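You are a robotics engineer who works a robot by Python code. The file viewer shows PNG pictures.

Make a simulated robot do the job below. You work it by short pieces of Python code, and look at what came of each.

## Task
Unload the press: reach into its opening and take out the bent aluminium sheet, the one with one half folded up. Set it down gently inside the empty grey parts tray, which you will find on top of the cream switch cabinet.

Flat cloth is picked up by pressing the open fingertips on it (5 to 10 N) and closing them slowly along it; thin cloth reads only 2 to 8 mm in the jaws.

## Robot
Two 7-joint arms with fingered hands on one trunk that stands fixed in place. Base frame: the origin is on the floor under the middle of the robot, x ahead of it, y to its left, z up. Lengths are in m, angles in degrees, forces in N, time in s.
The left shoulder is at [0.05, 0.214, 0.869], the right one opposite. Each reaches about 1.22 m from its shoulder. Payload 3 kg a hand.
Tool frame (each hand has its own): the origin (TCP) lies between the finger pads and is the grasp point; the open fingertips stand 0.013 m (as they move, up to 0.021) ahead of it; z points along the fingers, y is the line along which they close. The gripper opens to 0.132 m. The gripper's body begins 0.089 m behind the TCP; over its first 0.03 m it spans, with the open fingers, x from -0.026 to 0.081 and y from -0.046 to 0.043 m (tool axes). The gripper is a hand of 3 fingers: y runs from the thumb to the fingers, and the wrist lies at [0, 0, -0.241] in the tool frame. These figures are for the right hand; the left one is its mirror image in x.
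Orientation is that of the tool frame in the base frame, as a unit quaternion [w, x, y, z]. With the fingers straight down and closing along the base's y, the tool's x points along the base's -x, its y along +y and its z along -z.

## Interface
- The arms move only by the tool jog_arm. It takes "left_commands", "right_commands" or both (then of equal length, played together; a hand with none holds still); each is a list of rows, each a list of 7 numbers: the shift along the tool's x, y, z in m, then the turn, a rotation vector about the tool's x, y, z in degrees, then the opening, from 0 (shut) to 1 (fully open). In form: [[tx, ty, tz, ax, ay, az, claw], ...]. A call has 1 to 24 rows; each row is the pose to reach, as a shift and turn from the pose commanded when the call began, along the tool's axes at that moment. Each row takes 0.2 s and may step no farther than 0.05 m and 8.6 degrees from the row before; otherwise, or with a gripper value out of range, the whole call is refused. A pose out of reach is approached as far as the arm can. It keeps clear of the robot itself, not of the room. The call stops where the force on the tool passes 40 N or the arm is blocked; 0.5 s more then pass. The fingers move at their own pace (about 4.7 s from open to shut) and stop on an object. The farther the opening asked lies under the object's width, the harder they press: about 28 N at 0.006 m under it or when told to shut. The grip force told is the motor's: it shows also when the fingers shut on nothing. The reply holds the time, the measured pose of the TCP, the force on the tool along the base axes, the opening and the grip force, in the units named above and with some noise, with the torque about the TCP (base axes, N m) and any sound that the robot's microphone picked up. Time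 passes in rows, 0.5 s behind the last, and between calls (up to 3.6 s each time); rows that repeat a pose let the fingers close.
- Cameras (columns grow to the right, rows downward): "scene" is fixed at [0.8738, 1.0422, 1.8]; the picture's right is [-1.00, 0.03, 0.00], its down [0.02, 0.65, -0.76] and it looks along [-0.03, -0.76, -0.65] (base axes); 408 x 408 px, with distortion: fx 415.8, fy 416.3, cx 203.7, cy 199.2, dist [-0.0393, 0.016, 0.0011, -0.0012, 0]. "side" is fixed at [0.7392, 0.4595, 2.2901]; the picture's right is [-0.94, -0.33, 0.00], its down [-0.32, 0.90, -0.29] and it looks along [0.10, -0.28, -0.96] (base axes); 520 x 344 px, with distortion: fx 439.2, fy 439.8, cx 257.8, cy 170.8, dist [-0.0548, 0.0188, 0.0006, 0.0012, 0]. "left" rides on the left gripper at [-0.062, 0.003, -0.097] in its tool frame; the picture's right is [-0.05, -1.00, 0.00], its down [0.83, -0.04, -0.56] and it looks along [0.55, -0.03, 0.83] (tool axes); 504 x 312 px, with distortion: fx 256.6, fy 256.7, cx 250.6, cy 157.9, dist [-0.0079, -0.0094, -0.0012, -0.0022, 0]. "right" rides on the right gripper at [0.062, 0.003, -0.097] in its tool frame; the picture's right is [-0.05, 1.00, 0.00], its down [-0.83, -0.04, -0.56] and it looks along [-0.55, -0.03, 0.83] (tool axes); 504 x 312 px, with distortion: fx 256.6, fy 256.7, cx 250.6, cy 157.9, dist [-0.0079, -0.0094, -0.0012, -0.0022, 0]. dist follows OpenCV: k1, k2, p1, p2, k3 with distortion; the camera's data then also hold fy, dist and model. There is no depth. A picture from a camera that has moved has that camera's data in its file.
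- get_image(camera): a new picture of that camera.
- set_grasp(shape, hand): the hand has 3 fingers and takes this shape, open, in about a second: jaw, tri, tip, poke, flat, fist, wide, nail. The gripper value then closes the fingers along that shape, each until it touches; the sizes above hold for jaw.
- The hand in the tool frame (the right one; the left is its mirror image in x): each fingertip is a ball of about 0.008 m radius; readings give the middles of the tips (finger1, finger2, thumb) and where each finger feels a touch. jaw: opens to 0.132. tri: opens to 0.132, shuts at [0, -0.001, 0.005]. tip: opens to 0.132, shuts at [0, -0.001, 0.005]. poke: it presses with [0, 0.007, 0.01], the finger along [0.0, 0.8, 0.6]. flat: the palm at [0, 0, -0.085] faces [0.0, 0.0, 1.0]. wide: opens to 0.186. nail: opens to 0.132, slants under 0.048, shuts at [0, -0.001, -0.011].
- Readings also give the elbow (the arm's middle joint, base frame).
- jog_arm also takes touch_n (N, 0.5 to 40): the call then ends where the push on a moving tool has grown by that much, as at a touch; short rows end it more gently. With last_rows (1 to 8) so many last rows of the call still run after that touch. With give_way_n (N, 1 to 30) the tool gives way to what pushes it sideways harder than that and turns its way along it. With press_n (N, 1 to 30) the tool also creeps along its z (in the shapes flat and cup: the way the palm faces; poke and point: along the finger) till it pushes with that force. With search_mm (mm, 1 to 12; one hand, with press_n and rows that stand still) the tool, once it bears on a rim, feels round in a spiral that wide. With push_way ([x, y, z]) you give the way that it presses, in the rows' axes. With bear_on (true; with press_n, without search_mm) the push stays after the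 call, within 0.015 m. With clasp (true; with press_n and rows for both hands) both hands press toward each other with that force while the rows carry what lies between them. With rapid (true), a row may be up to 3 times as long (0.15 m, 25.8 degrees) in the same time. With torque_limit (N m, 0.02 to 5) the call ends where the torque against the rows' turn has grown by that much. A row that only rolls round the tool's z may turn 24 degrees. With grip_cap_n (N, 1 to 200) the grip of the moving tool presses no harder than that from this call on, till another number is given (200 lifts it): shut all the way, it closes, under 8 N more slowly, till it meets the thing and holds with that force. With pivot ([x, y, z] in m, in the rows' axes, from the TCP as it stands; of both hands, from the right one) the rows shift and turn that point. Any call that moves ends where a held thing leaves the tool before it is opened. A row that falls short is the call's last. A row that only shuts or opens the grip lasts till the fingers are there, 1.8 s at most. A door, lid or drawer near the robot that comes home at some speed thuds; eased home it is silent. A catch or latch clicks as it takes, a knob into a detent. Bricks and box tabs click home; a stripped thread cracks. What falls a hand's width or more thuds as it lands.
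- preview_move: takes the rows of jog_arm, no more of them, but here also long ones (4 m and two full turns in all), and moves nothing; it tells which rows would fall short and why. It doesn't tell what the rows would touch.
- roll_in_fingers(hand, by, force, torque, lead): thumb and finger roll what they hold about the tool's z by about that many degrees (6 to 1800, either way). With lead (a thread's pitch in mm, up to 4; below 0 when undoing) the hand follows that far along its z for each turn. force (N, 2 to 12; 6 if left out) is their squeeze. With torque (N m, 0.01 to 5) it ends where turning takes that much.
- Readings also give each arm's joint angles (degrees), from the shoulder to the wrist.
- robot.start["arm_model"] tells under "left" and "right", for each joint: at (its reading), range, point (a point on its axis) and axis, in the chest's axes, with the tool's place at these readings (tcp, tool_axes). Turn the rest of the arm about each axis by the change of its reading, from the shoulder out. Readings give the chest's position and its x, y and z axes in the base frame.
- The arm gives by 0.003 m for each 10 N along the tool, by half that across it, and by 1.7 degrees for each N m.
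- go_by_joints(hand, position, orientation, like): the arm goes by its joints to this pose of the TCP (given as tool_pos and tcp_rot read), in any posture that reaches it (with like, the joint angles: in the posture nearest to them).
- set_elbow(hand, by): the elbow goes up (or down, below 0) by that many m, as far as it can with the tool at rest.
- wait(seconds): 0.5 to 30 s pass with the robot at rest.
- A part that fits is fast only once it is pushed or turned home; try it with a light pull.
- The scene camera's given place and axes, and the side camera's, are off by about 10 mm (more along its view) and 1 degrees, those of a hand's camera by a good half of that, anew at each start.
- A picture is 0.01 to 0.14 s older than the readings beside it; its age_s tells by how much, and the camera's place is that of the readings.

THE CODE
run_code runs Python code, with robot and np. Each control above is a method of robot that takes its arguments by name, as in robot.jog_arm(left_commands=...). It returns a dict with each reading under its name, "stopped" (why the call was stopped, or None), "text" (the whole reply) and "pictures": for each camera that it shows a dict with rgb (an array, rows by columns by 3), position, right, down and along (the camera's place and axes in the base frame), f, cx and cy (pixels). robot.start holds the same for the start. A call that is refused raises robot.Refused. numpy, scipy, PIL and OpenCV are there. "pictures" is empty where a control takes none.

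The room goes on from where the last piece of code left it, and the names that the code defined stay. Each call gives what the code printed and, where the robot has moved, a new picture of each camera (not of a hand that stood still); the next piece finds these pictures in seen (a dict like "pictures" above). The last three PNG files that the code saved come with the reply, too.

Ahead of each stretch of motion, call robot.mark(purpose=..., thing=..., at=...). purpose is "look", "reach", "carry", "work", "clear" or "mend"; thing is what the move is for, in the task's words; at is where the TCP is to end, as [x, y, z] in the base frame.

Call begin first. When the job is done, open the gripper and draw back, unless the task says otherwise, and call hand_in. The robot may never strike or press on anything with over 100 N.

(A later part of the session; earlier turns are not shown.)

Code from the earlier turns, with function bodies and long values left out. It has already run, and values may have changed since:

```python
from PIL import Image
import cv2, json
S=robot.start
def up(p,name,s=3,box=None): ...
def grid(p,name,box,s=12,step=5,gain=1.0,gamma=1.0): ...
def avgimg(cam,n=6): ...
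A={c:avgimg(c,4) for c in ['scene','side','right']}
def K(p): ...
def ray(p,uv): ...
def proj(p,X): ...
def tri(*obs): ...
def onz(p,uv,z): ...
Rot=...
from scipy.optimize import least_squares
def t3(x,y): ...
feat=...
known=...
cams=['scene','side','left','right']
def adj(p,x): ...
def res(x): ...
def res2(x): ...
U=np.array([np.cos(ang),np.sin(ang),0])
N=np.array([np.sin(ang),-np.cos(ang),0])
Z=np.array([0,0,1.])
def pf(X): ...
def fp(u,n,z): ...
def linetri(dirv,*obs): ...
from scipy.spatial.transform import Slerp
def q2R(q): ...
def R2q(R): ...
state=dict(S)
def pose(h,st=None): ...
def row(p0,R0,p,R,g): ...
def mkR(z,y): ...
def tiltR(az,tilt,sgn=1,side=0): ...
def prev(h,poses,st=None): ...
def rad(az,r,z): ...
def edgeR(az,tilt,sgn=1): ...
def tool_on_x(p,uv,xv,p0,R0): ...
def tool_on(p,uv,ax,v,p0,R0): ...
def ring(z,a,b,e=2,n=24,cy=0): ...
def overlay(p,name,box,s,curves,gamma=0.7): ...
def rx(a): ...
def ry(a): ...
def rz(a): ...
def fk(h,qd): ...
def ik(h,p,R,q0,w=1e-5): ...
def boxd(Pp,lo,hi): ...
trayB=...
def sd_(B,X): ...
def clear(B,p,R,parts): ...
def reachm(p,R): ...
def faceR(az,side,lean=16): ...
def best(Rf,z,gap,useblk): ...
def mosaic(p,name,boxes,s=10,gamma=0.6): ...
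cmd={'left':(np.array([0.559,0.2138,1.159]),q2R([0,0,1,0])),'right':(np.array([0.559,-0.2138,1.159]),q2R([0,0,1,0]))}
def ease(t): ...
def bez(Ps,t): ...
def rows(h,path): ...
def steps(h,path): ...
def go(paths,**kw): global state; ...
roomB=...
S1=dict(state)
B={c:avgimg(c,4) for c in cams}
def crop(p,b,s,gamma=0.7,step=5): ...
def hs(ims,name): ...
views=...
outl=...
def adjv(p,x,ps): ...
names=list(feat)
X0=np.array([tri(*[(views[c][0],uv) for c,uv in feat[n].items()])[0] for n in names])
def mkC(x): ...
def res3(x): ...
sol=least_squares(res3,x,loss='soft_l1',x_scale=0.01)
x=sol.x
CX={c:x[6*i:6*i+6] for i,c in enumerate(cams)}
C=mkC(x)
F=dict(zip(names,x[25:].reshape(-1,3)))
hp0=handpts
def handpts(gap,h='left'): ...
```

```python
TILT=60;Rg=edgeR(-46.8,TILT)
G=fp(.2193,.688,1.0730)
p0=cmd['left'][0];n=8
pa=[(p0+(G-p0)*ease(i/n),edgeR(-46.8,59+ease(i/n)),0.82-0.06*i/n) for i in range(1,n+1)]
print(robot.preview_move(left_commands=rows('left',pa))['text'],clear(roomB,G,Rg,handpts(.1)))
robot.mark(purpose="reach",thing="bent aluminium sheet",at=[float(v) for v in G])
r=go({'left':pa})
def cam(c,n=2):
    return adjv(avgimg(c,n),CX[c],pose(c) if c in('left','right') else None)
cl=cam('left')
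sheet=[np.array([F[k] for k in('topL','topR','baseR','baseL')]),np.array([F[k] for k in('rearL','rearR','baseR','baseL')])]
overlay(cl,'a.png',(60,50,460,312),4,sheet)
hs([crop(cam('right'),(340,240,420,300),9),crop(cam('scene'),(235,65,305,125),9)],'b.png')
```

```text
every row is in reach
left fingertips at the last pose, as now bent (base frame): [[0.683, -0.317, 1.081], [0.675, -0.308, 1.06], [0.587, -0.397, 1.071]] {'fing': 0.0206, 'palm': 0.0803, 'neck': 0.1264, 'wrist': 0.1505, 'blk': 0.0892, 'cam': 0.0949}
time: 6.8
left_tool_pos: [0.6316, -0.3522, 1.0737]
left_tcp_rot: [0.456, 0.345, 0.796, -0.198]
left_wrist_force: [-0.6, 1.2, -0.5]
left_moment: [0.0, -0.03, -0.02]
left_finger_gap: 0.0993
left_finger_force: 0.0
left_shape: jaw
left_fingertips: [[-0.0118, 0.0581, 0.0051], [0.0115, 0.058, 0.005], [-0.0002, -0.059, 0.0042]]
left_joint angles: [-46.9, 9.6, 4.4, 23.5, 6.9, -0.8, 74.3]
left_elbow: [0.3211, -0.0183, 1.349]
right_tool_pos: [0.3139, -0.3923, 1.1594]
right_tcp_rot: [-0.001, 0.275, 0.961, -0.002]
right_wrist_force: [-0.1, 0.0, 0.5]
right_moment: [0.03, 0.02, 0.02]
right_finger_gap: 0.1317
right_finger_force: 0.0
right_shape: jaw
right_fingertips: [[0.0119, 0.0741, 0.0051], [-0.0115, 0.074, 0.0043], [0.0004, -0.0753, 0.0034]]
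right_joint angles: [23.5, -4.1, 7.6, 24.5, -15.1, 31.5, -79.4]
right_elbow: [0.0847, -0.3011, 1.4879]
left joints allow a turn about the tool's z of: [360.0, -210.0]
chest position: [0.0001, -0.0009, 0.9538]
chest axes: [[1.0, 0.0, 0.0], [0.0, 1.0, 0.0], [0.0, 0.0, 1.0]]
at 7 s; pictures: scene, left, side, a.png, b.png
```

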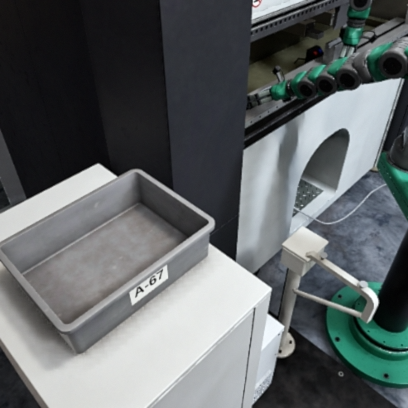

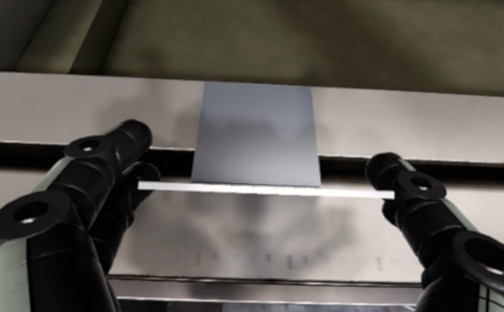

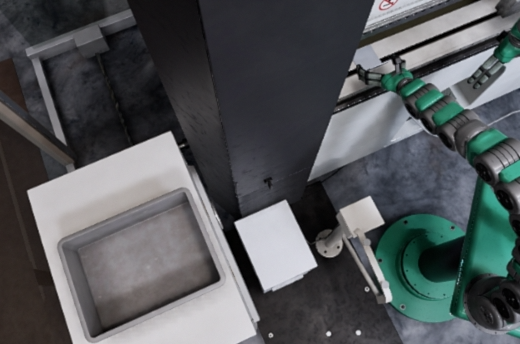

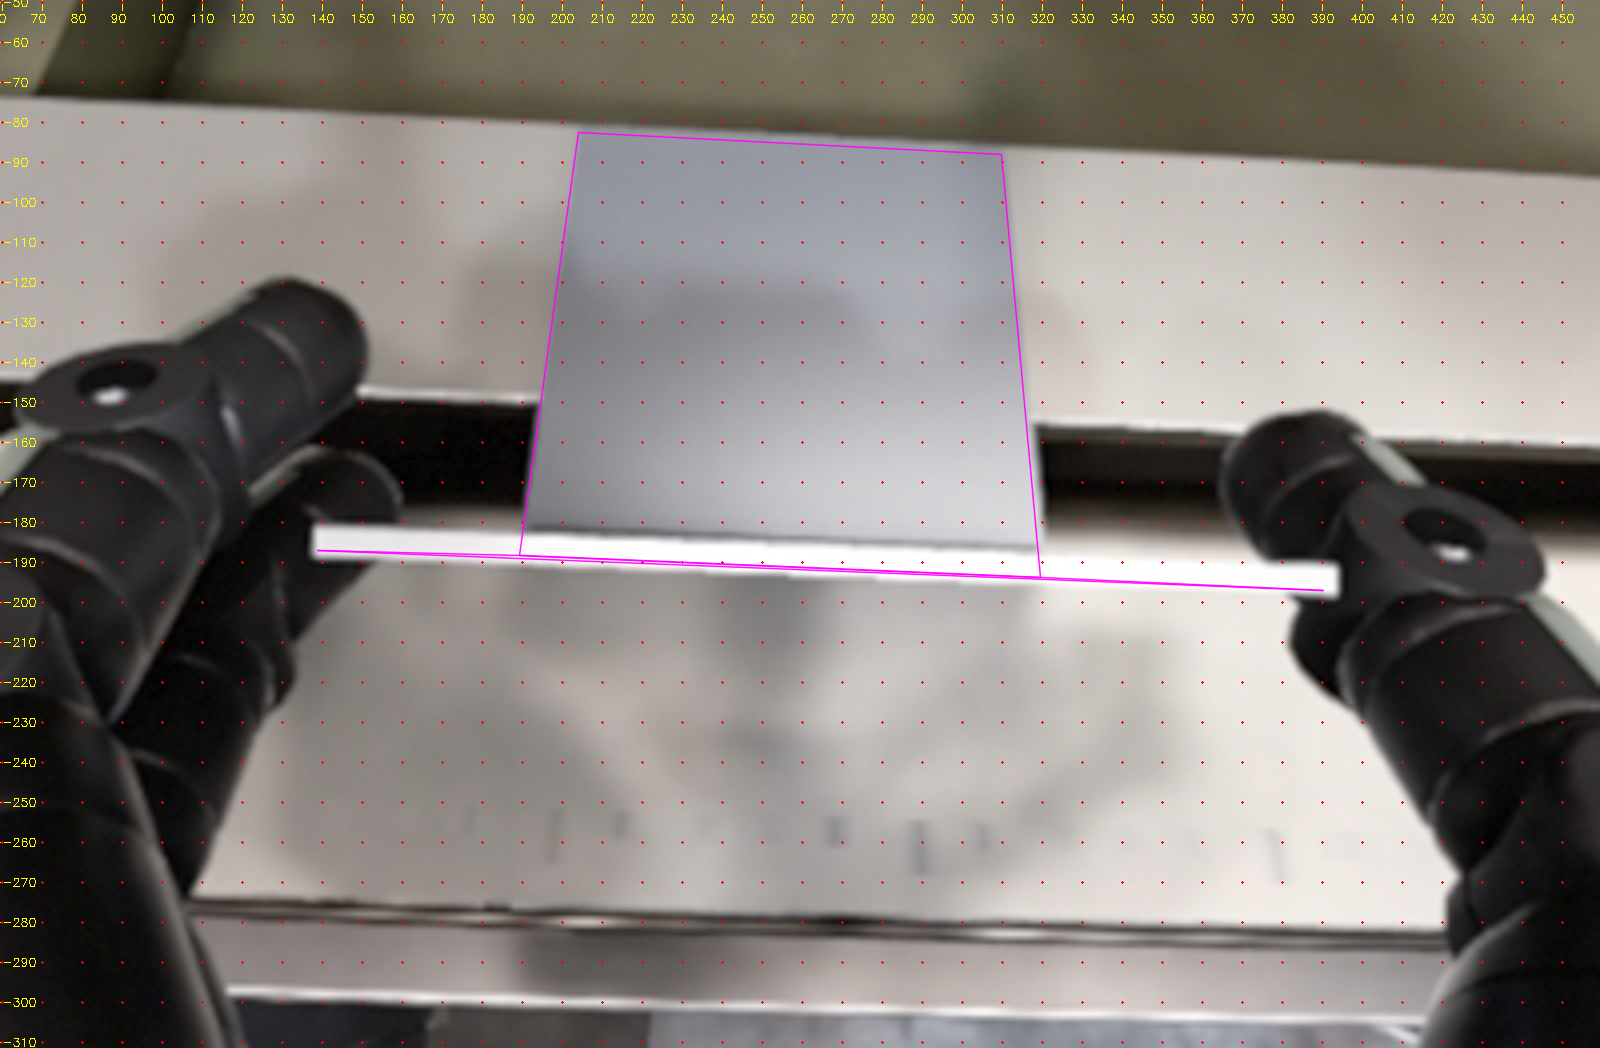

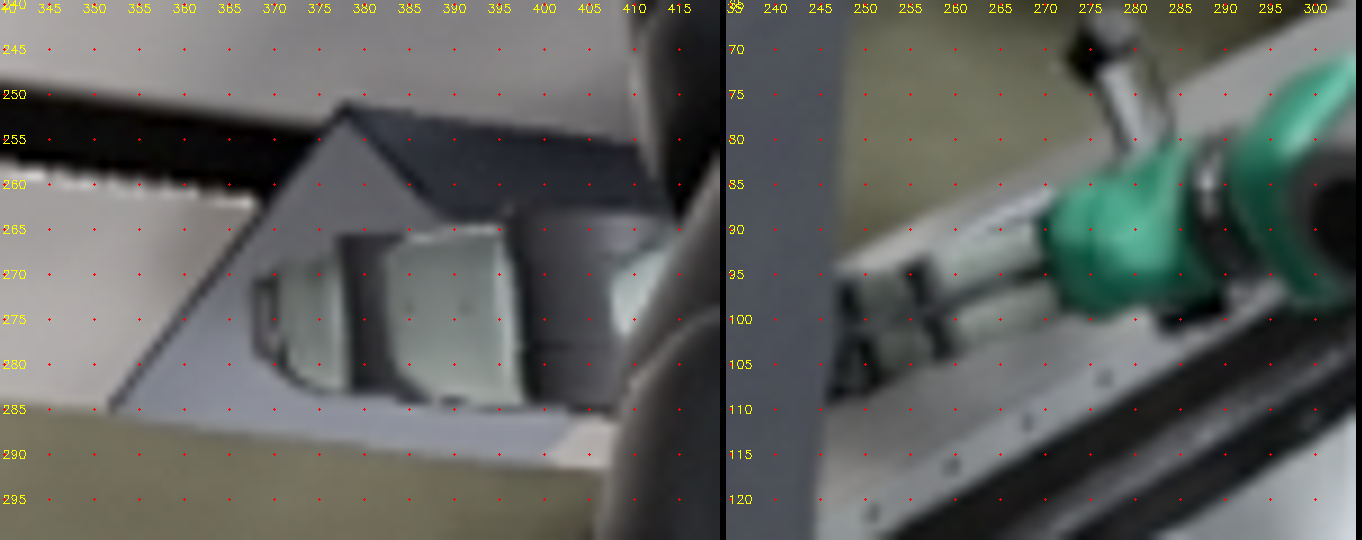

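```python
robot.mark(purpose="reach",thing="bent aluminium sheet",at=[float(v) for v in G])
r=go({'left':[(G,Rg,0.3)]},grip_cap_n=18)
cl=cam('left');overlay(cl,'a.png',(60,50,460,312),4,sheet)
```

```text
time: 9.1
left_tool_pos: [0.6315, -0.3522, 1.0741]
left_tcp_rot: [0.456, 0.345, 0.796, -0.199]
left_wrist_force: [-0.6, 0.0, 0.8]
left_mean force: [-0.14, -0.12, 0.01]
left_moment: [-0.03, 0.03, 0.01]
left_finger_gap: 0.0375
left_finger_force: 5.3
left_shape: jaw
left_fingertips: [[-0.0125, 0.0128, 0.002], [0.0119, 0.0245, 0.0032], [0.0005, -0.0298, 0.0038]]
left_touch: [-, [0.0101, 0.0397, -0.0497], [0.001, -0.0275, -0.0078]]
left_joint angles: [-47.0, 9.6, 4.5, 23.5, 6.9, -0.9, 74.2]
left_elbow: [0.3211, -0.0183, 1.349]
right_tool_pos: [0.3138, -0.3923, 1.1594]
right_tcp_rot: [-0.001, 0.275, 0.961, -0.002]
right_wrist_force: [0.4, 0.0, 0.2]
right_mean force: [-0.08, 0.05, -0.06]
right_moment: [-0.03, 0.0, -0.02]
right_finger_gap: 0.1317
right_finger_force: 0.1
right_shape: jaw
right_fingertips: [[0.0119, 0.0741, 0.0051], [-0.0115, 0.074, 0.0043], [0.0004, -0.0753, 0.0034]]
right_joint angles: [23.5, -4.1, 7.6, 24.5, -15.1, 31.5, -79.4]
right_elbow: [0.0847, -0.3011, 1.4879]
left joints allow a turn about the tool's z of: [360.0, -210.0]
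chest position: [0.0001, -0.0009, 0.9538]
chest axes: [[1.0, 0.0, 0.0], [0.0, 1.0, 0.0], [0.0, 0.0, 1.0]]
at 9 s; pictures: scene, left, side, a.png
```

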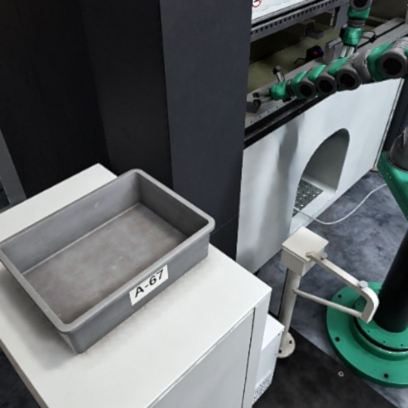

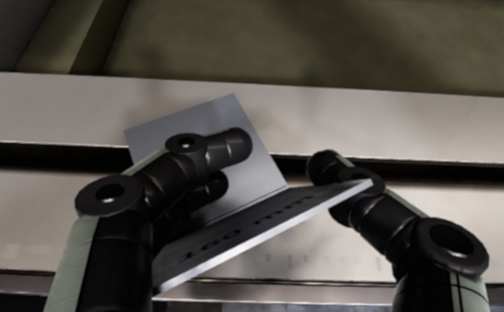

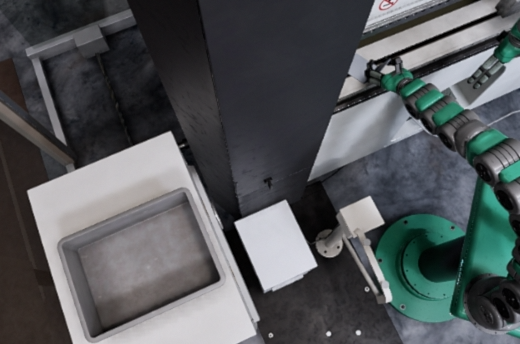

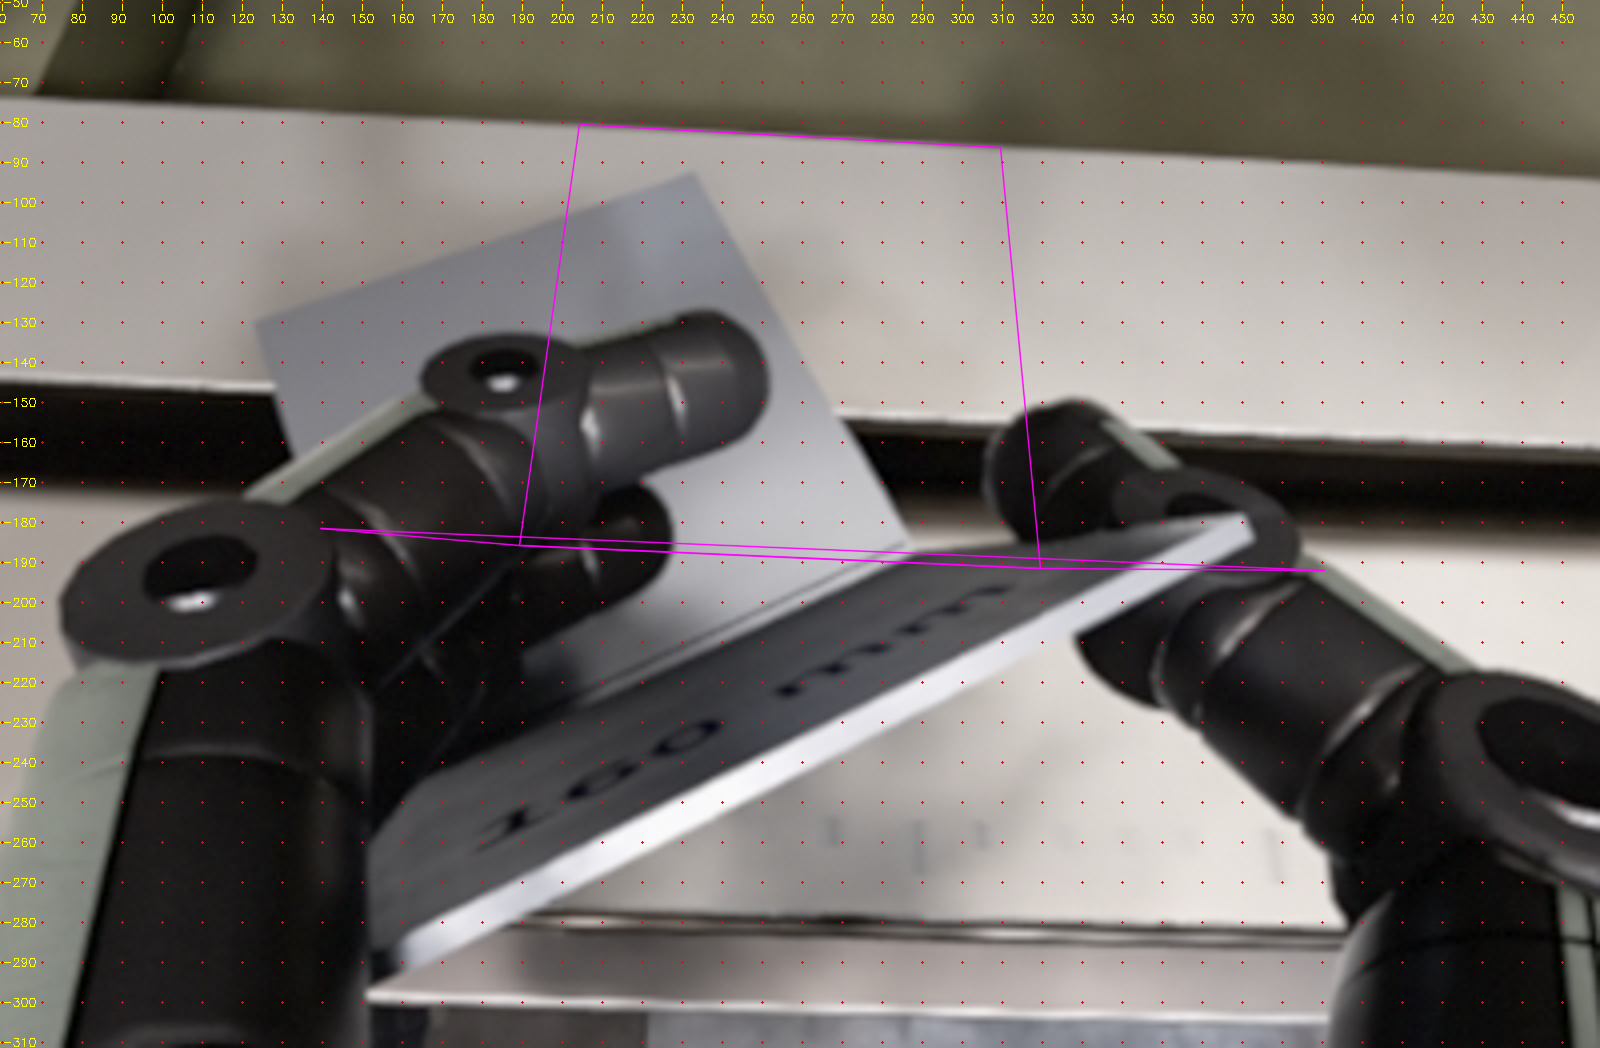

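```python
r=robot.wait(seconds=0.5);state.update(r)
def show(r=None):
    r=r or state
    print('stopped',r.get('stopped'))
    print('\n'.join(l for l in r['text'].split('\n') if not l.startswith(('right','chest'))))
show(r)
cl=cam('left',3);cr=cam('right',3);cs=cam('side',3)
grid(cl,'a.png',(60,50,460,312),4,10,gamma=0.6)
hs([crop(cr,(340,220,420,300),9),crop(cs,(340,35,420,115),9)],'b.png')
```

```text
stopped None
time: 9.6
left_tool_pos: [0.6316, -0.3519, 1.0739]
left_tcp_rot: [0.456, 0.345, 0.796, -0.198]
left_wrist_force: [0.3, -0.2, 0.4]
left_mean force: [-0.03, 0.36, 0.75]
left_moment: [-0.02, 0.03, -0.01]
left_finger_gap: 0.0395
left_finger_force: 1.4
left_shape: jaw
left_fingertips: [[-0.0114, 0.021, 0.0055], [0.0122, 0.0266, 0.0056], [0.0002, -0.0315, 0.0041]]
left_touch: [-, [0.0105, 0.0409, -0.0502], [0.0012, -0.0283, -0.0084]]
left_joint angles: [-46.9, 9.6, 4.5, 23.5, 6.9, -0.9, 74.3]
left_elbow: [0.3211, -0.0183, 1.349]
at 10 s; pictures: scene, side, a.png, b.png
```

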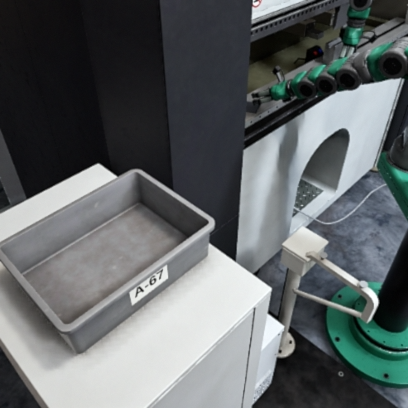

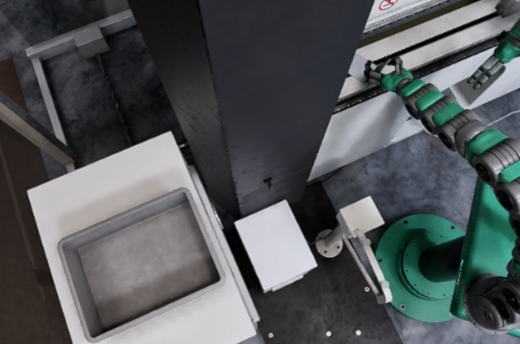

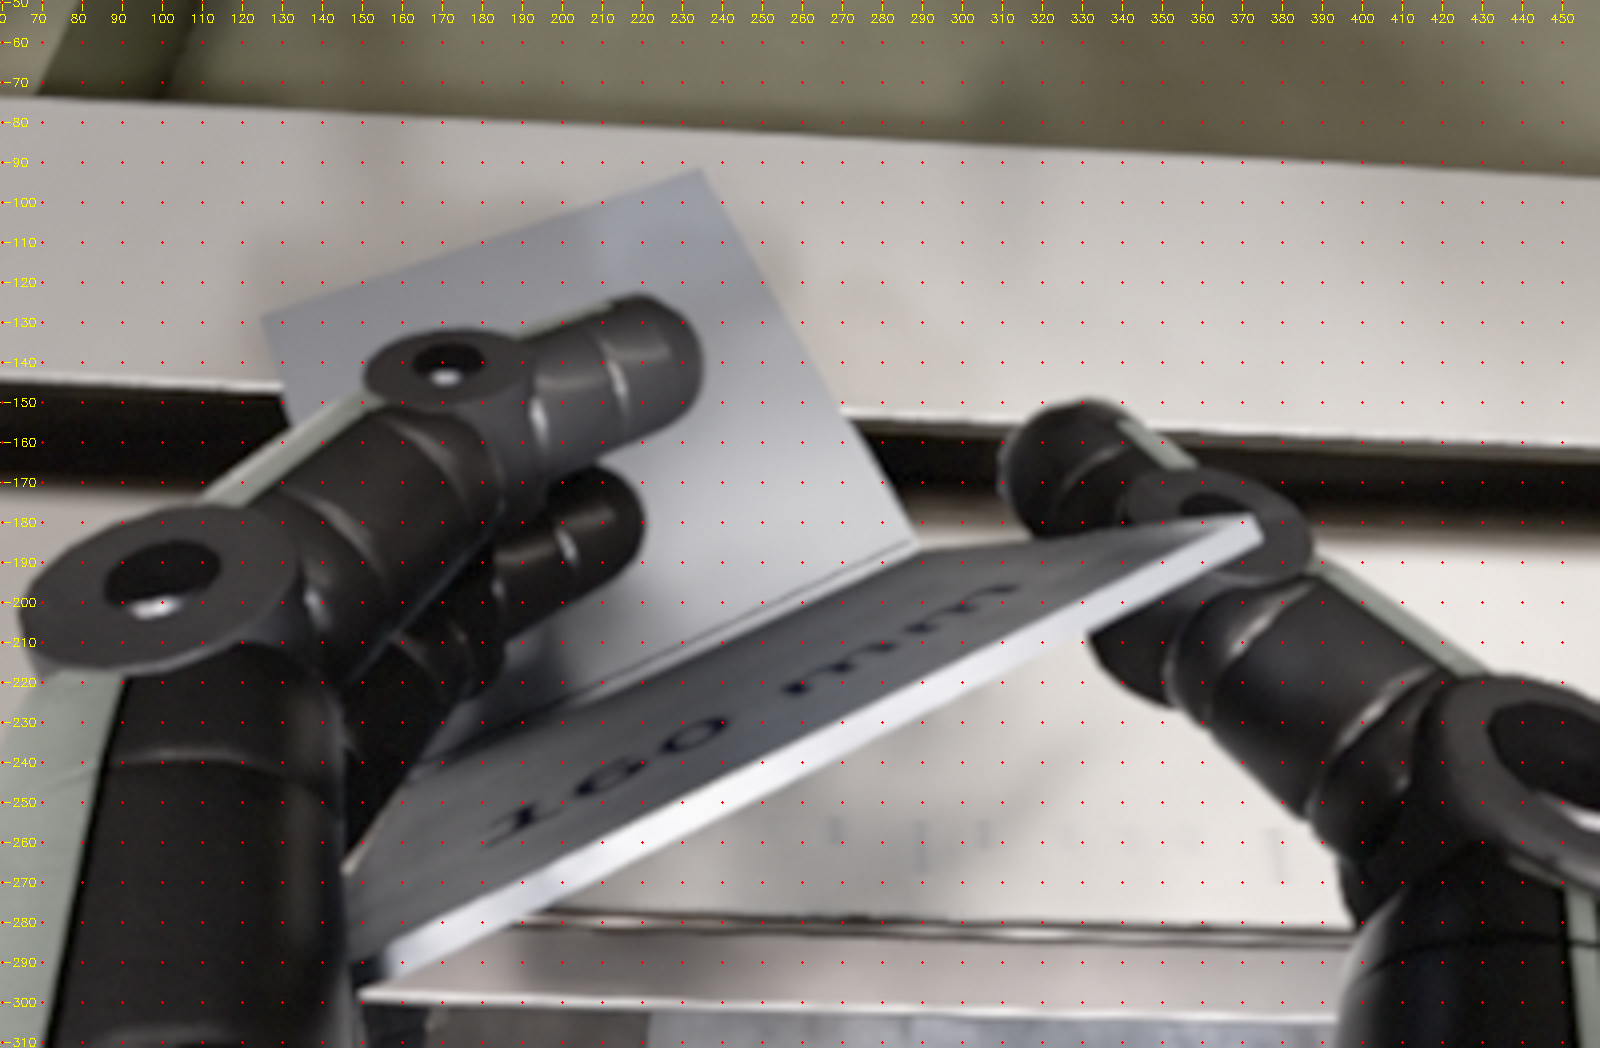

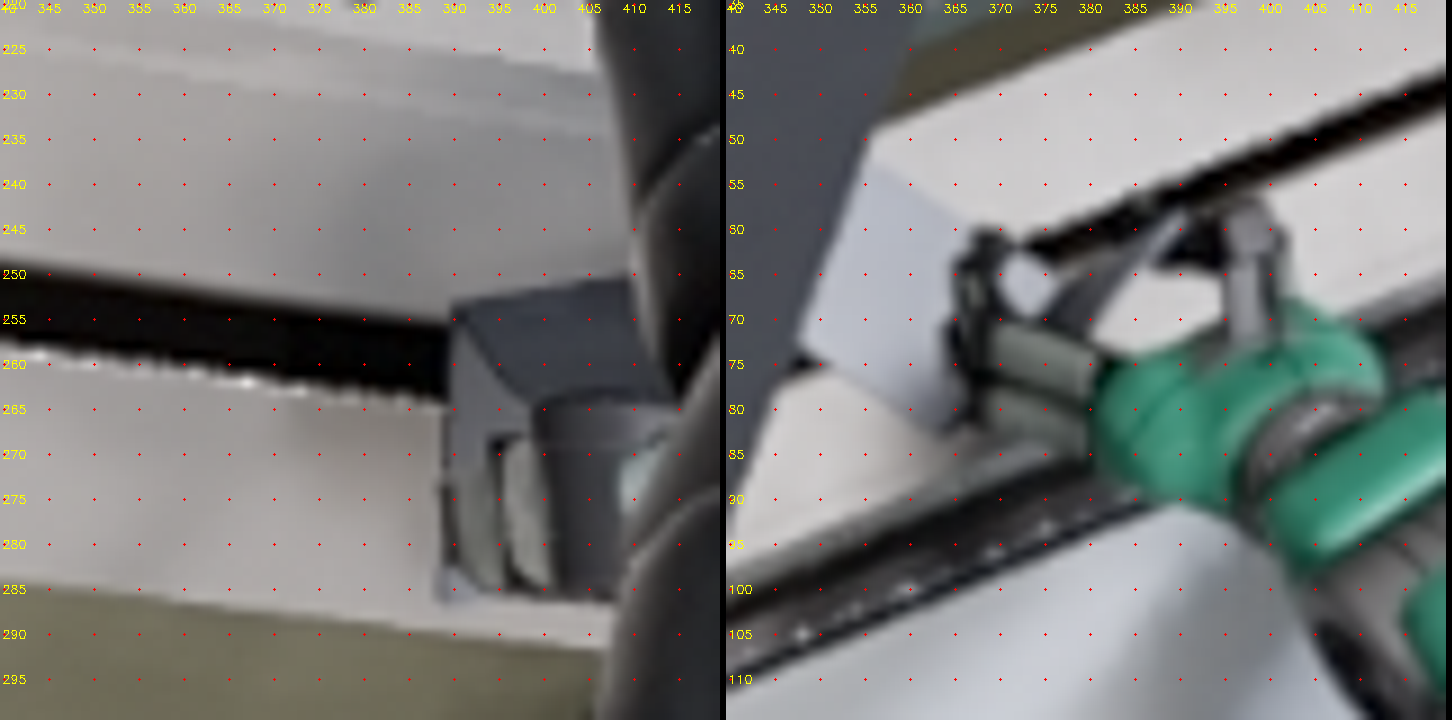

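```python
LEAN=19.5
# sheet frame: origin under the middle of the bend, a = to the left corner, b = along the flat half
SM=dict(topL=(.04,-.0262,.074),topR=(-.04,-.0262,.074),baseL=(.04,-.001,.001),baseR=(-.04,-.001,.001),rearL=(.04,.0826,.002),rearR=(-.04,.0826,.002))
def sheetW(x,k):
    a,b,c=SM[k] if isinstance(k,str) else k;t=x[2]
    return fp(x[0]+a*np.cos(t)+b*np.sin(t),x[1]-a*np.sin(t)+b*np.cos(t),x[3]+c)
ob=[(cl,'rearL',(124.5,128)),(cl,'rearR',(235,91.5)),(cl,'topR',(373.7,181)),(cl,'baseR',(290,188)),(cr,'baseR',(389.5,253)),(cr,'rearR',(388,286.5)),(cs,'baseL',(364,83)),(cs,'rearL',(347.5,73.5))]
so=least_squares(lambda x:np.concatenate([proj(c,sheetW(x,k))[0]-uv for c,k,uv in ob]+[[(x[3]-1.029)/.001]]),[.23,.68,.5,1.029])
SX=so.x;print(SX,np.degrees(SX[2]),so.fun.round(1))
for k in SM: print(k,pf(sheetW(SX,k)),proj(cl,sheetW(SX,k)))
def faceR2(az,side):
    d=np.array([np.cos(np.radians(az)),np.sin(np.radians(az)),0])
    return Rot.from_rotvec(d*np.radians(LEAN))*edgeR(az,side)
azE=-46.8+np.degrees(SX[2])-90
def graspF(side,a,dep):
    R=faceR2(azE,side);l=np.radians(LEAN)
    s=dep+0.012*np.sin(np.radians(side))
    T=sheetW(SX,(a,-.0262+s*np.sin(l),.074-s*np.cos(l)))
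    return T-R.apply([0,-0.0005,.005]),R
trayW=[((.901,.255,1.0),(.919,.525,1.198)),((.901,.255,1.0),(1.261,.273,1.198)),((.901,.506,1.0),(1.261,.525,1.198)),((1.241,.255,1.0),(1.261,.525,1.198))]
trayB=[(lo,(hi[0],hi[1],1.2)) for lo,hi in trayB]
for side in (52,55,58,61):
  for a in (0,0.012):
    p,R=graspF(side,a,0.007);ST=R.inv().apply(np.array([sheetW(SX,k) for k in SM])-p)
    q,e=ik('left',p,R,[-35,10,0,20,-60,20,140]);pts=fk('left',q)[2]
    z=p[2]-SX[3]+1.102;parts=handpts(0.03);out=[]
    for az in np.arange(-30,21,5):
        R2=faceR2(az,side)
        for a2 in np.arange(10,18,.25):
            lo,hi=.8,1.1
            for i in range(10):
                m=(lo+hi)/2
                if reachm(rad(a2,m,z),R2)>0.002: lo=m
                else: hi=m
            p2=rad(a2,lo,z);c=clear(trayB,p2,R2,parts);c['sheet']=round(float(sd_(trayW,R2.apply(ST)+p2).min()),4)
            out.append((min(min(c.values()),c['sheet']-.006),az,pf(p2),c))
    print(side,a,pf(p),q.round(0),round(e,4),sd_(roomB,pts[-4:-1]),min(clear(roomB,p,R,parts).values()),max(out,key=lambda t:t[0]))
print(ST)
```

```text
[0.2327 0.6764 0.4908 1.0302] 28.11913223876121 [ 0.9  1.9  0.1 -0.4 -1.  -0.5  2.1  1.2  0.5  0.6  0.9  0.4  0.1  0.3
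 -4.8 -4.5  1.2]
topL [0.2557 0.6345 1.1042] [[122.4354 307.548 ]]
topR [0.1851 0.6722 1.1042] [[372.6639 180.4585]]
baseL [0.2676 0.6567 1.0312] [[165.5522 249.3076]]
baseR [0.197  0.6944 1.0312] [[292.1108 189.2122]]
rearL [0.307  0.7304 1.0322] [[125.3751 129.9262]]
rearR [0.2364 0.7681 1.0322] [[235.0599  91.141 ]]
52 0 [0.2262 0.6558 1.0918] [-56.  14.  22.  11.  22.  23. -14.] 0.0 [0.1707 0.1028 0.0759] 0.022 (0.0034, np.int64(-10), array([1.0177, 0.3739, 1.1636]), {'fing': 0.0097, 'palm': 0.0034, 'neck': 0.0196, 'wrist': 0.0488, 'blk': 0.0053, 'cam': 0.0613, 'sheet': 0.0098})
52 0.012 [0.2368 0.6502 1.0918] [-56.  13.  22.  11.  21.  23. -15.] 0.0 [0.174  0.1042 0.0691] 0.0191 (0.0051, np.int64(-10), array([1.0196, 0.3701, 1.1636]), {'fing': 0.0116, 'palm': 0.0051, 'neck': 0.0197, 'wrist': 0.0478, 'blk': 0.0063, 'cam': 0.0625, 'sheet': 0.0156})
55 0 [0.2264 0.6559 1.0912] [-56.  14.  23.  11.  25.  23. -17.] 0.0 [0.169  0.0995 0.0684] 0.0161 (0.0065, np.int64(-10), array([1.0253, 0.3834, 1.163 ]), {'fing': 0.0157, 'palm': 0.0065, 'neck': 0.0149, 'wrist': 0.0373, 'blk': 0.01, 'cam': 0.063, 'sheet': 0.0195})
55 0.012 [0.237  0.6503 1.0912] [-56.  14.  23.  11.  24.  23. -18.] 0.0 [0.1728 0.1019 0.0624] 0.0135 (0.0088, np.int64(-5), array([1.032 , 0.3773, 1.163 ]), {'fing': 0.0198, 'palm': 0.0088, 'neck': 0.015, 'wrist': 0.0386, 'blk': 0.0114, 'cam': 0.0677, 'sheet': 0.0174})
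58 0 [0.2266 0.656  1.0907] [-56.  14.  24.  11.  28.  24. -20.] 0.0 [0.1675 0.0969 0.0614] 0.0105 (0.0122, np.int64(-5), array([1.0396, 0.3869, 1.1625]), {'fing': 0.0264, 'palm': 0.0131, 'neck': 0.0133, 'wrist': 0.0269, 'blk': 0.0177, 'cam': 0.0667, 'sheet': 0.0182})
58 0.012 [0.2372 0.6504 1.0907] [-55.  14.  24.  11.  27.  24. -20.] 0.0 [0.1719 0.1004 0.0561] 0.0083 (0.014, np.int64(-5), array([1.0418, 0.3831, 1.1625]), {'fing': 0.0286, 'palm': 0.0153, 'neck': 0.0146, 'wrist': 0.0259, 'blk': 0.014, 'cam': 0.0678, 'sheet': 0.0234})
61 0 [0.2268 0.6561 1.0902] [-56.  15.  24.  11.  31.  24. -23.] 0.0 [0.1662 0.0948 0.0549] 0.0051 (0.0133, np.int64(-5), array([1.0507, 0.3883, 1.162 ]), {'fing': 0.0318, 'palm': 0.021, 'neck': 0.0133, 'wrist': 0.0139, 'blk': 0.0165, 'cam': 0.0675, 'sheet': 0.0199})
61 0.012 [0.2374 0.6505 1.0902] [-55.  14.  24.  11.  30.  24. -23.] 0.0 [0.1712 0.0993 0.0504] 0.0032 (0.0133, np.int64(-5), array([1.0507, 0.3883, 1.162 ]), {'fing': 0.0318, 'palm': 0.021, 'neck': 0.0133, 'wrist': 0.0139, 'blk': 0.0165, 'cam': 0.0675, 'sheet': 0.0289})
[[-0.0017 -0.0005 -0.028 ]
 [-0.0405 -0.0005  0.042 ]
 [ 0.0658 -0.0011  0.0095]
 [ 0.027  -0.0011  0.0794]
 [ 0.0894  0.078   0.0225]
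 [ 0.0506  0.078   0.0925]]
at 10 s; pictures: none, as the robot has not moved
```

```python
def onu(p,uv,u):
    o,d=ray(p,uv);return pf(o+d*(u-o@U)/(d@U))
def onn(p,uv,n):
    o,d=ray(p,uv);return pf(o+d*(n-o@N)/(d@N))
print('col corner',linetri(Z,('scene',(250.5,10)),('scene',(236,250)),('side',(369,12)),('side',(307,180)),('right',(408,282)),('right',(318,110))))
a=onu(C['right'],(307,310),.467);print('cover/panel',a,onn(C['right'],(302,310),a[1]))
print([tool_on(cl,uv,0,xv,*pose('left')) for uv,xv in [((171,140),-.0225),((100,192),-.0225),((365,178),-.011),((447,238),-.011)]])
def handpts(gap,h='left'):
    parts=hp0(gap,h);yt=gap/2+.0085;f=[]
    ym=np.interp(yt,[.008,.021,.0315,.0625,.074],[.042,.048,.052,.059,.059]);zm=np.interp(yt,[.008,.0625],[-.04,-.05])
    yd=np.interp(yt,[.008,.021,.0315,.0625,.074],[.027,.037,.044,.062,.069]);zd=np.interp(yt,[.008,.0625],[-.011,-.02])
    for xx,s in((.012,1),(-.012,1),(0,-1)):
        for z in np.linspace(-.095,.005,34):
            f.append([xx,s*np.interp(z,[-.095,zm,zd,.005],[.032,ym,yd,yt]),z,np.interp(z,[-.05,.005],[.0105,.0085])])
    parts['fing']=np.array(f);return parts
roomB[0]=((.465,.550,0),(.775,1.2,2.5));roomB.append(((.44,.65,0),(.775,1.2,2.5)))
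l=np.radians(LEAN)
def sheetpts(SX): return np.array([sheetW(SX,(a,-.0262+s*np.sin(l),.074-s*np.cos(l))) for a in np.linspace(-.04,.04,33) for s in np.linspace(0,.078,32)]+[sheetW(SX,(a,b,.002)) for a in np.linspace(-.04,.04,9) for b in np.linspace(0,.082,9)])
SX[3]=1.0295;SP=sheetpts(SX)
from scipy.spatial import cKDTree
tr=cKDTree(SP)
def shclear(p,R,gap):
    f=handpts(gap)['fing'];d=tr.query(R.apply(f[:,:3])+p)[0]-f[:,3]-.0012
    return d.reshape(3,-1).min(1).round(4)
SIDE=58
G2,R2=graspF(SIDE,0.004,0.008)
p0,R0=cmd['left'];sl=Slerp([0,1],Rot.concatenate([R0,R2]))
print('now',shclear(p0,R0,.04))
n=22;pa=[];q=state['left_joint angles']
for i in range(1,n+1):
    s=ease((i-2)/(n-2));g=float(np.interp(i,[0,5,13,22],[.3,.5,.5,.2]))
    pa.append((p0+(G2-p0)*s,sl(s),g));q,e=ik('left',*pa[-1][:2],q)
    print(i,round(g,2),shclear(*pa[-1][:2],g*.132),min(clear(roomB,*pa[-1][:2],handpts(g*.132)).values()),q.round(0),sd_(roomB,fk('left',q)[2][-5:-1]).round(3))
print(steps('left',pa),robot.preview_move(left_commands=rows('left',pa))['text'])
for q3 in(-20,-10,0,10,20):
    qq,e=ik('left',G2,R2,[-20-q3*1.4,6,q3,22,60,20,0],1e-4);pts=fk('left',qq)[2];print(qq.round(0),round(e,4),sd_(roomB,pts[-5:-1]).round(3))
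```

```text
col corner (array([ 0.7182, -0.0793,  0.    ]), array([0.4693, 0.5494, 0.    ]), array([0.0034, 0.0008, 0.0002, 0.0022, 0.0016, 0.0019]))
cover/panel [0.467  0.659  1.1098] [0.4577 0.659  1.1129]
[array([-0.0225,  0.0327, -0.0183]), array([-0.0225,  0.0431, -0.0461]), array([-0.011 , -0.0377, -0.0195]), array([-0.011 , -0.0518, -0.0465])]
now [-0.0025  0.0027 -0.0036]
1 0.34 [-0.0017  0.003  -0.002 ] 0.0206 [-47.  10.   5.  24.   7.  -1.  74.] [0.353 0.306 0.249 0.203]
2 0.38 [-0.0011  0.0033 -0.0003] 0.0206 [-47.  10.   5.  24.   7.  -1.  74.] [0.353 0.306 0.249 0.203]
3 0.42 [-0.0001  0.0039  0.0013] 0.0208 [-47.  10.   5.  24.   6.  -1.  74.] [0.351 0.306 0.249 0.203]
4 0.46 [0.0015 0.0052 0.0025] 0.0214 [-48.   9.   7.  24.   4.  -1.  72.] [0.347 0.308 0.25  0.204]
5 0.5 [0.0037 0.0072 0.0035] 0.0224 [-49.   9.   9.  24.   1.  -1.  70.] [0.341 0.304 0.252 0.206]
6 0.5 [0.0059 0.0093 0.0022] 0.0237 [-51.   9.  12.  23.  -3.  -1.  66.] [0.334 0.296 0.254 0.207]
7 0.5 [0.0085 0.0119 0.0013] 0.0253 [-53.   9.  16.  23.  -8.   0.  62.] [0.326 0.287 0.251 0.209]
8 0.5 [0.0116 0.0149 0.0018] 0.0271 [-56.   9.  20.  22. -12.   1.  56.] [0.318 0.277 0.239 0.21 ]
9 0.5 [0.0149 0.0181 0.004 ] 0.0291 [-60.   8.  25.  21. -15.   3.  48.] [0.312 0.267 0.227 0.206]
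10 0.5 [0.0185 0.0215 0.0075] 0.0313 [-64.   8.  29.  20. -15.   4.  38.] [0.307 0.258 0.215 0.193]
11 0.5 [0.0221 0.0248 0.0111] 0.0319 [-67.   8.  32.  19. -13.   7.  29.] [0.303 0.25  0.203 0.18 ]
12 0.5 [0.0256 0.0281 0.0145] 0.032 [-69.   7.  34.  17.  -9.   9.  19.] [0.298 0.241 0.19  0.166]
13 0.5 [0.0289 0.0312 0.0178] 0.0321 [-71.   8.  34.  16.  -5.  11.  11.] [0.292 0.232 0.177 0.153]
14 0.47 [0.0312 0.0337 0.0187] 0.0327 [-72.   8.  34.  14.  -1.  14.   4.] [0.285 0.223 0.165 0.139]
15 0.43 [0.0293 0.0349 0.0191] 0.0337 [-72.   9.  34.  13.   3.  16.  -2.] [0.278 0.214 0.153 0.127]
16 0.4 [0.0272 0.0314 0.0191] 0.0348 [-71.  10.  33.  12.   7.  18.  -7.] [0.27  0.205 0.142 0.115]
17 0.37 [0.0248 0.0279 0.0187] 0.036 [-70.  11.  32.  11.  11.  20. -10.] [0.262 0.197 0.132 0.105]
18 0.33 [0.0223 0.0244 0.0179] 0.0372 [-69.  12.  31.  10.  15.  22. -13.] [0.255 0.19  0.123 0.096]
19 0.3 [0.0198 0.0209 0.0168] 0.0352 [-68.  13.  30.   9.  17.  23. -15.] [0.248 0.183 0.116 0.089]
20 0.27 [0.0172 0.0178 0.0153] 0.0288 [-67.  14.  30.   9.  19.  24. -17.] [0.243 0.178 0.11  0.084]
21 0.23 [0.0148 0.0149 0.0136] 0.0249 [-66.  14.  29.   9.  20.  25. -18.] [0.24  0.175 0.106 0.081]
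22 0.2 [0.0125 0.0125 0.0115] 0.0236 [-66.  14.  29.   9.  21.  25. -18.] [0.239 0.174 0.105 0.08 ]
(np.float64(0.002901136113075967), np.float64(4.805673860660513)) every row is in reach
left fingertips at the last pose, as now bent (base frame): [[0.629, -0.335, 1.103], [0.644, -0.327, 1.086], [0.587, -0.313, 1.076]]
[ -5.  14. -14.  14.  82.  24. -28.] 0.0002 [0.233 0.17  0.104 0.08 ]
[-14.  14.  -6.  15.  73.  24. -29.] 0.0002 [0.231 0.168 0.103 0.08 ]
[-23.  15.   1.  15.  62.  23. -29.] 0.0002 [0.23  0.167 0.102 0.08 ]
[-32.  15.   7.  15.  52.  23. -27.] 0.0002 [0.23  0.167 0.102 0.08 ]
[-40.  14.  13.  14.  43.  23. -25.] 0.0003 [0.231 0.168 0.102 0.08 ]
at 10 s; pictures: scene, side
```

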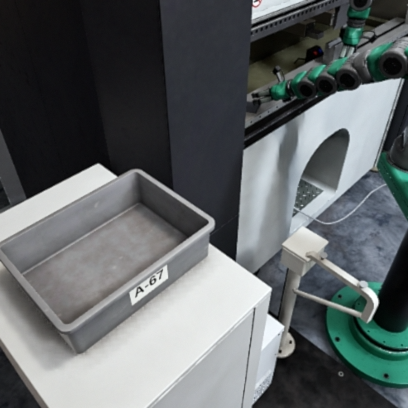

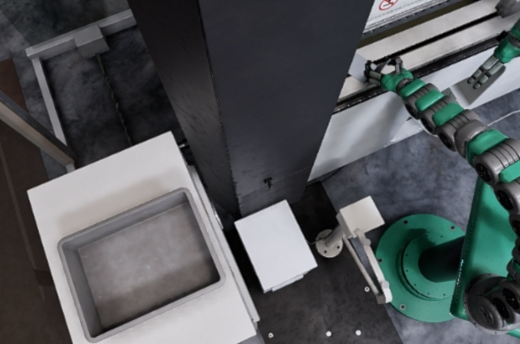

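```python
n=24;pa=[]
for i in range(1,n+1):
    s=ease((i-2)/(n-2));g=float(np.interp(i,[0,7,12,24],[.3,.57,.57,.2]))
    pa.append((p0+(G2-p0)*s,sl(s),g))
print([shclear(p,R,g*.132).min() for p,R,g in pa][:12])
pv=robot.preview_move(left_commands=rows('left',pa))['text'];print(pv)
assert pv.startswith('every')
robot.mark(purpose="mend",thing="bent aluminium sheet",at=[float(v) for v in G2])
r=go({'left':pa});print(G2,R2q(R2))
cl=cam('left');cr=cam('right');cs=cam('side')
sheet=[np.array([sheetW(SX,k) for k in('topL','topR','baseR','baseL')]),np.array([sheetW(SX,k) for k in('rearL','rearR','baseR','baseL')])]
overlay(cl,'a.png',(60,20,460,312),4,sheet)
hs([crop(cr,(340,220,420,310),8),crop(cs,(330,35,420,125),8)],'b.png')
```

```text
[np.float64(-0.0021), np.float64(-0.0011), np.float64(-0.0003), np.float64(0.0012), np.float64(0.0031), np.float64(0.0046), np.float64(0.0061), np.float64(0.0058), np.float64(0.0066), np.float64(0.0086), np.float64(0.0116), np.float64(0.0151)]
every row is in reach
left fingertips at the last pose, as now bent (base frame): [[0.629, -0.335, 1.103], [0.644, -0.327, 1.086], [0.587, -0.313, 1.076]]
time: 15.5
left_tool_pos: [0.6154, -0.3174, 1.0873]
left_tcp_rot: [0.398, 0.75, 0.435, -0.299]
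left_wrist_force: [-0.3, -0.3, -0.4]
left_moment: [0.0, 0.01, -0.05]
left_finger_gap: 0.0269
left_finger_force: 0.1
left_shape: jaw
left_fingertips: [[-0.0114, 0.021, 0.0055], [0.0121, 0.0205, 0.0054], [0.0, -0.0209, 0.004]]
left_joint angles: [-67.8, 14.0, 30.0, 8.1, 19.5, 25.6, -17.9]
left_elbow: [0.4289, 0.0525, 1.267]
right_tool_pos: [0.3139, -0.3922, 1.1594]
right_tcp_rot: [-0.001, 0.275, 0.961, -0.002]
right_wrist_force: [-0.4, -0.4, 0.4]
right_moment: [-0.03, -0.01, -0.02]
right_finger_gap: 0.1317
right_finger_force: 0.1
right_shape: jaw
right_fingertips: [[0.0119, 0.0741, 0.0051], [-0.0115, 0.074, 0.0043], [0.0004, -0.0753, 0.0034]]
right_joint angles: [23.5, -4.1, 7.6, 24.5, -15.1, 31.5, -79.4]
right_elbow: [0.0847, -0.3011, 1.4879]
left joints allow a turn about the tool's z of: [150.0, -200.0]
chest position: [0.0001, -0.0009, 0.9538]
chest axes: [[1.0, 0.0, 0.0], [0.0, 1.0, 0.0], [0.0, 0.0, 1.0]]
[ 0.6159 -0.3194  1.089 ] [np.float64(0.39889007850804375), np.float64(0.7482230331368198), np.float64(0.43580297771030285), np.float64(-0.30186878369619063)]
at 16 s; pictures: scene, left, side, a.png, b.png
```

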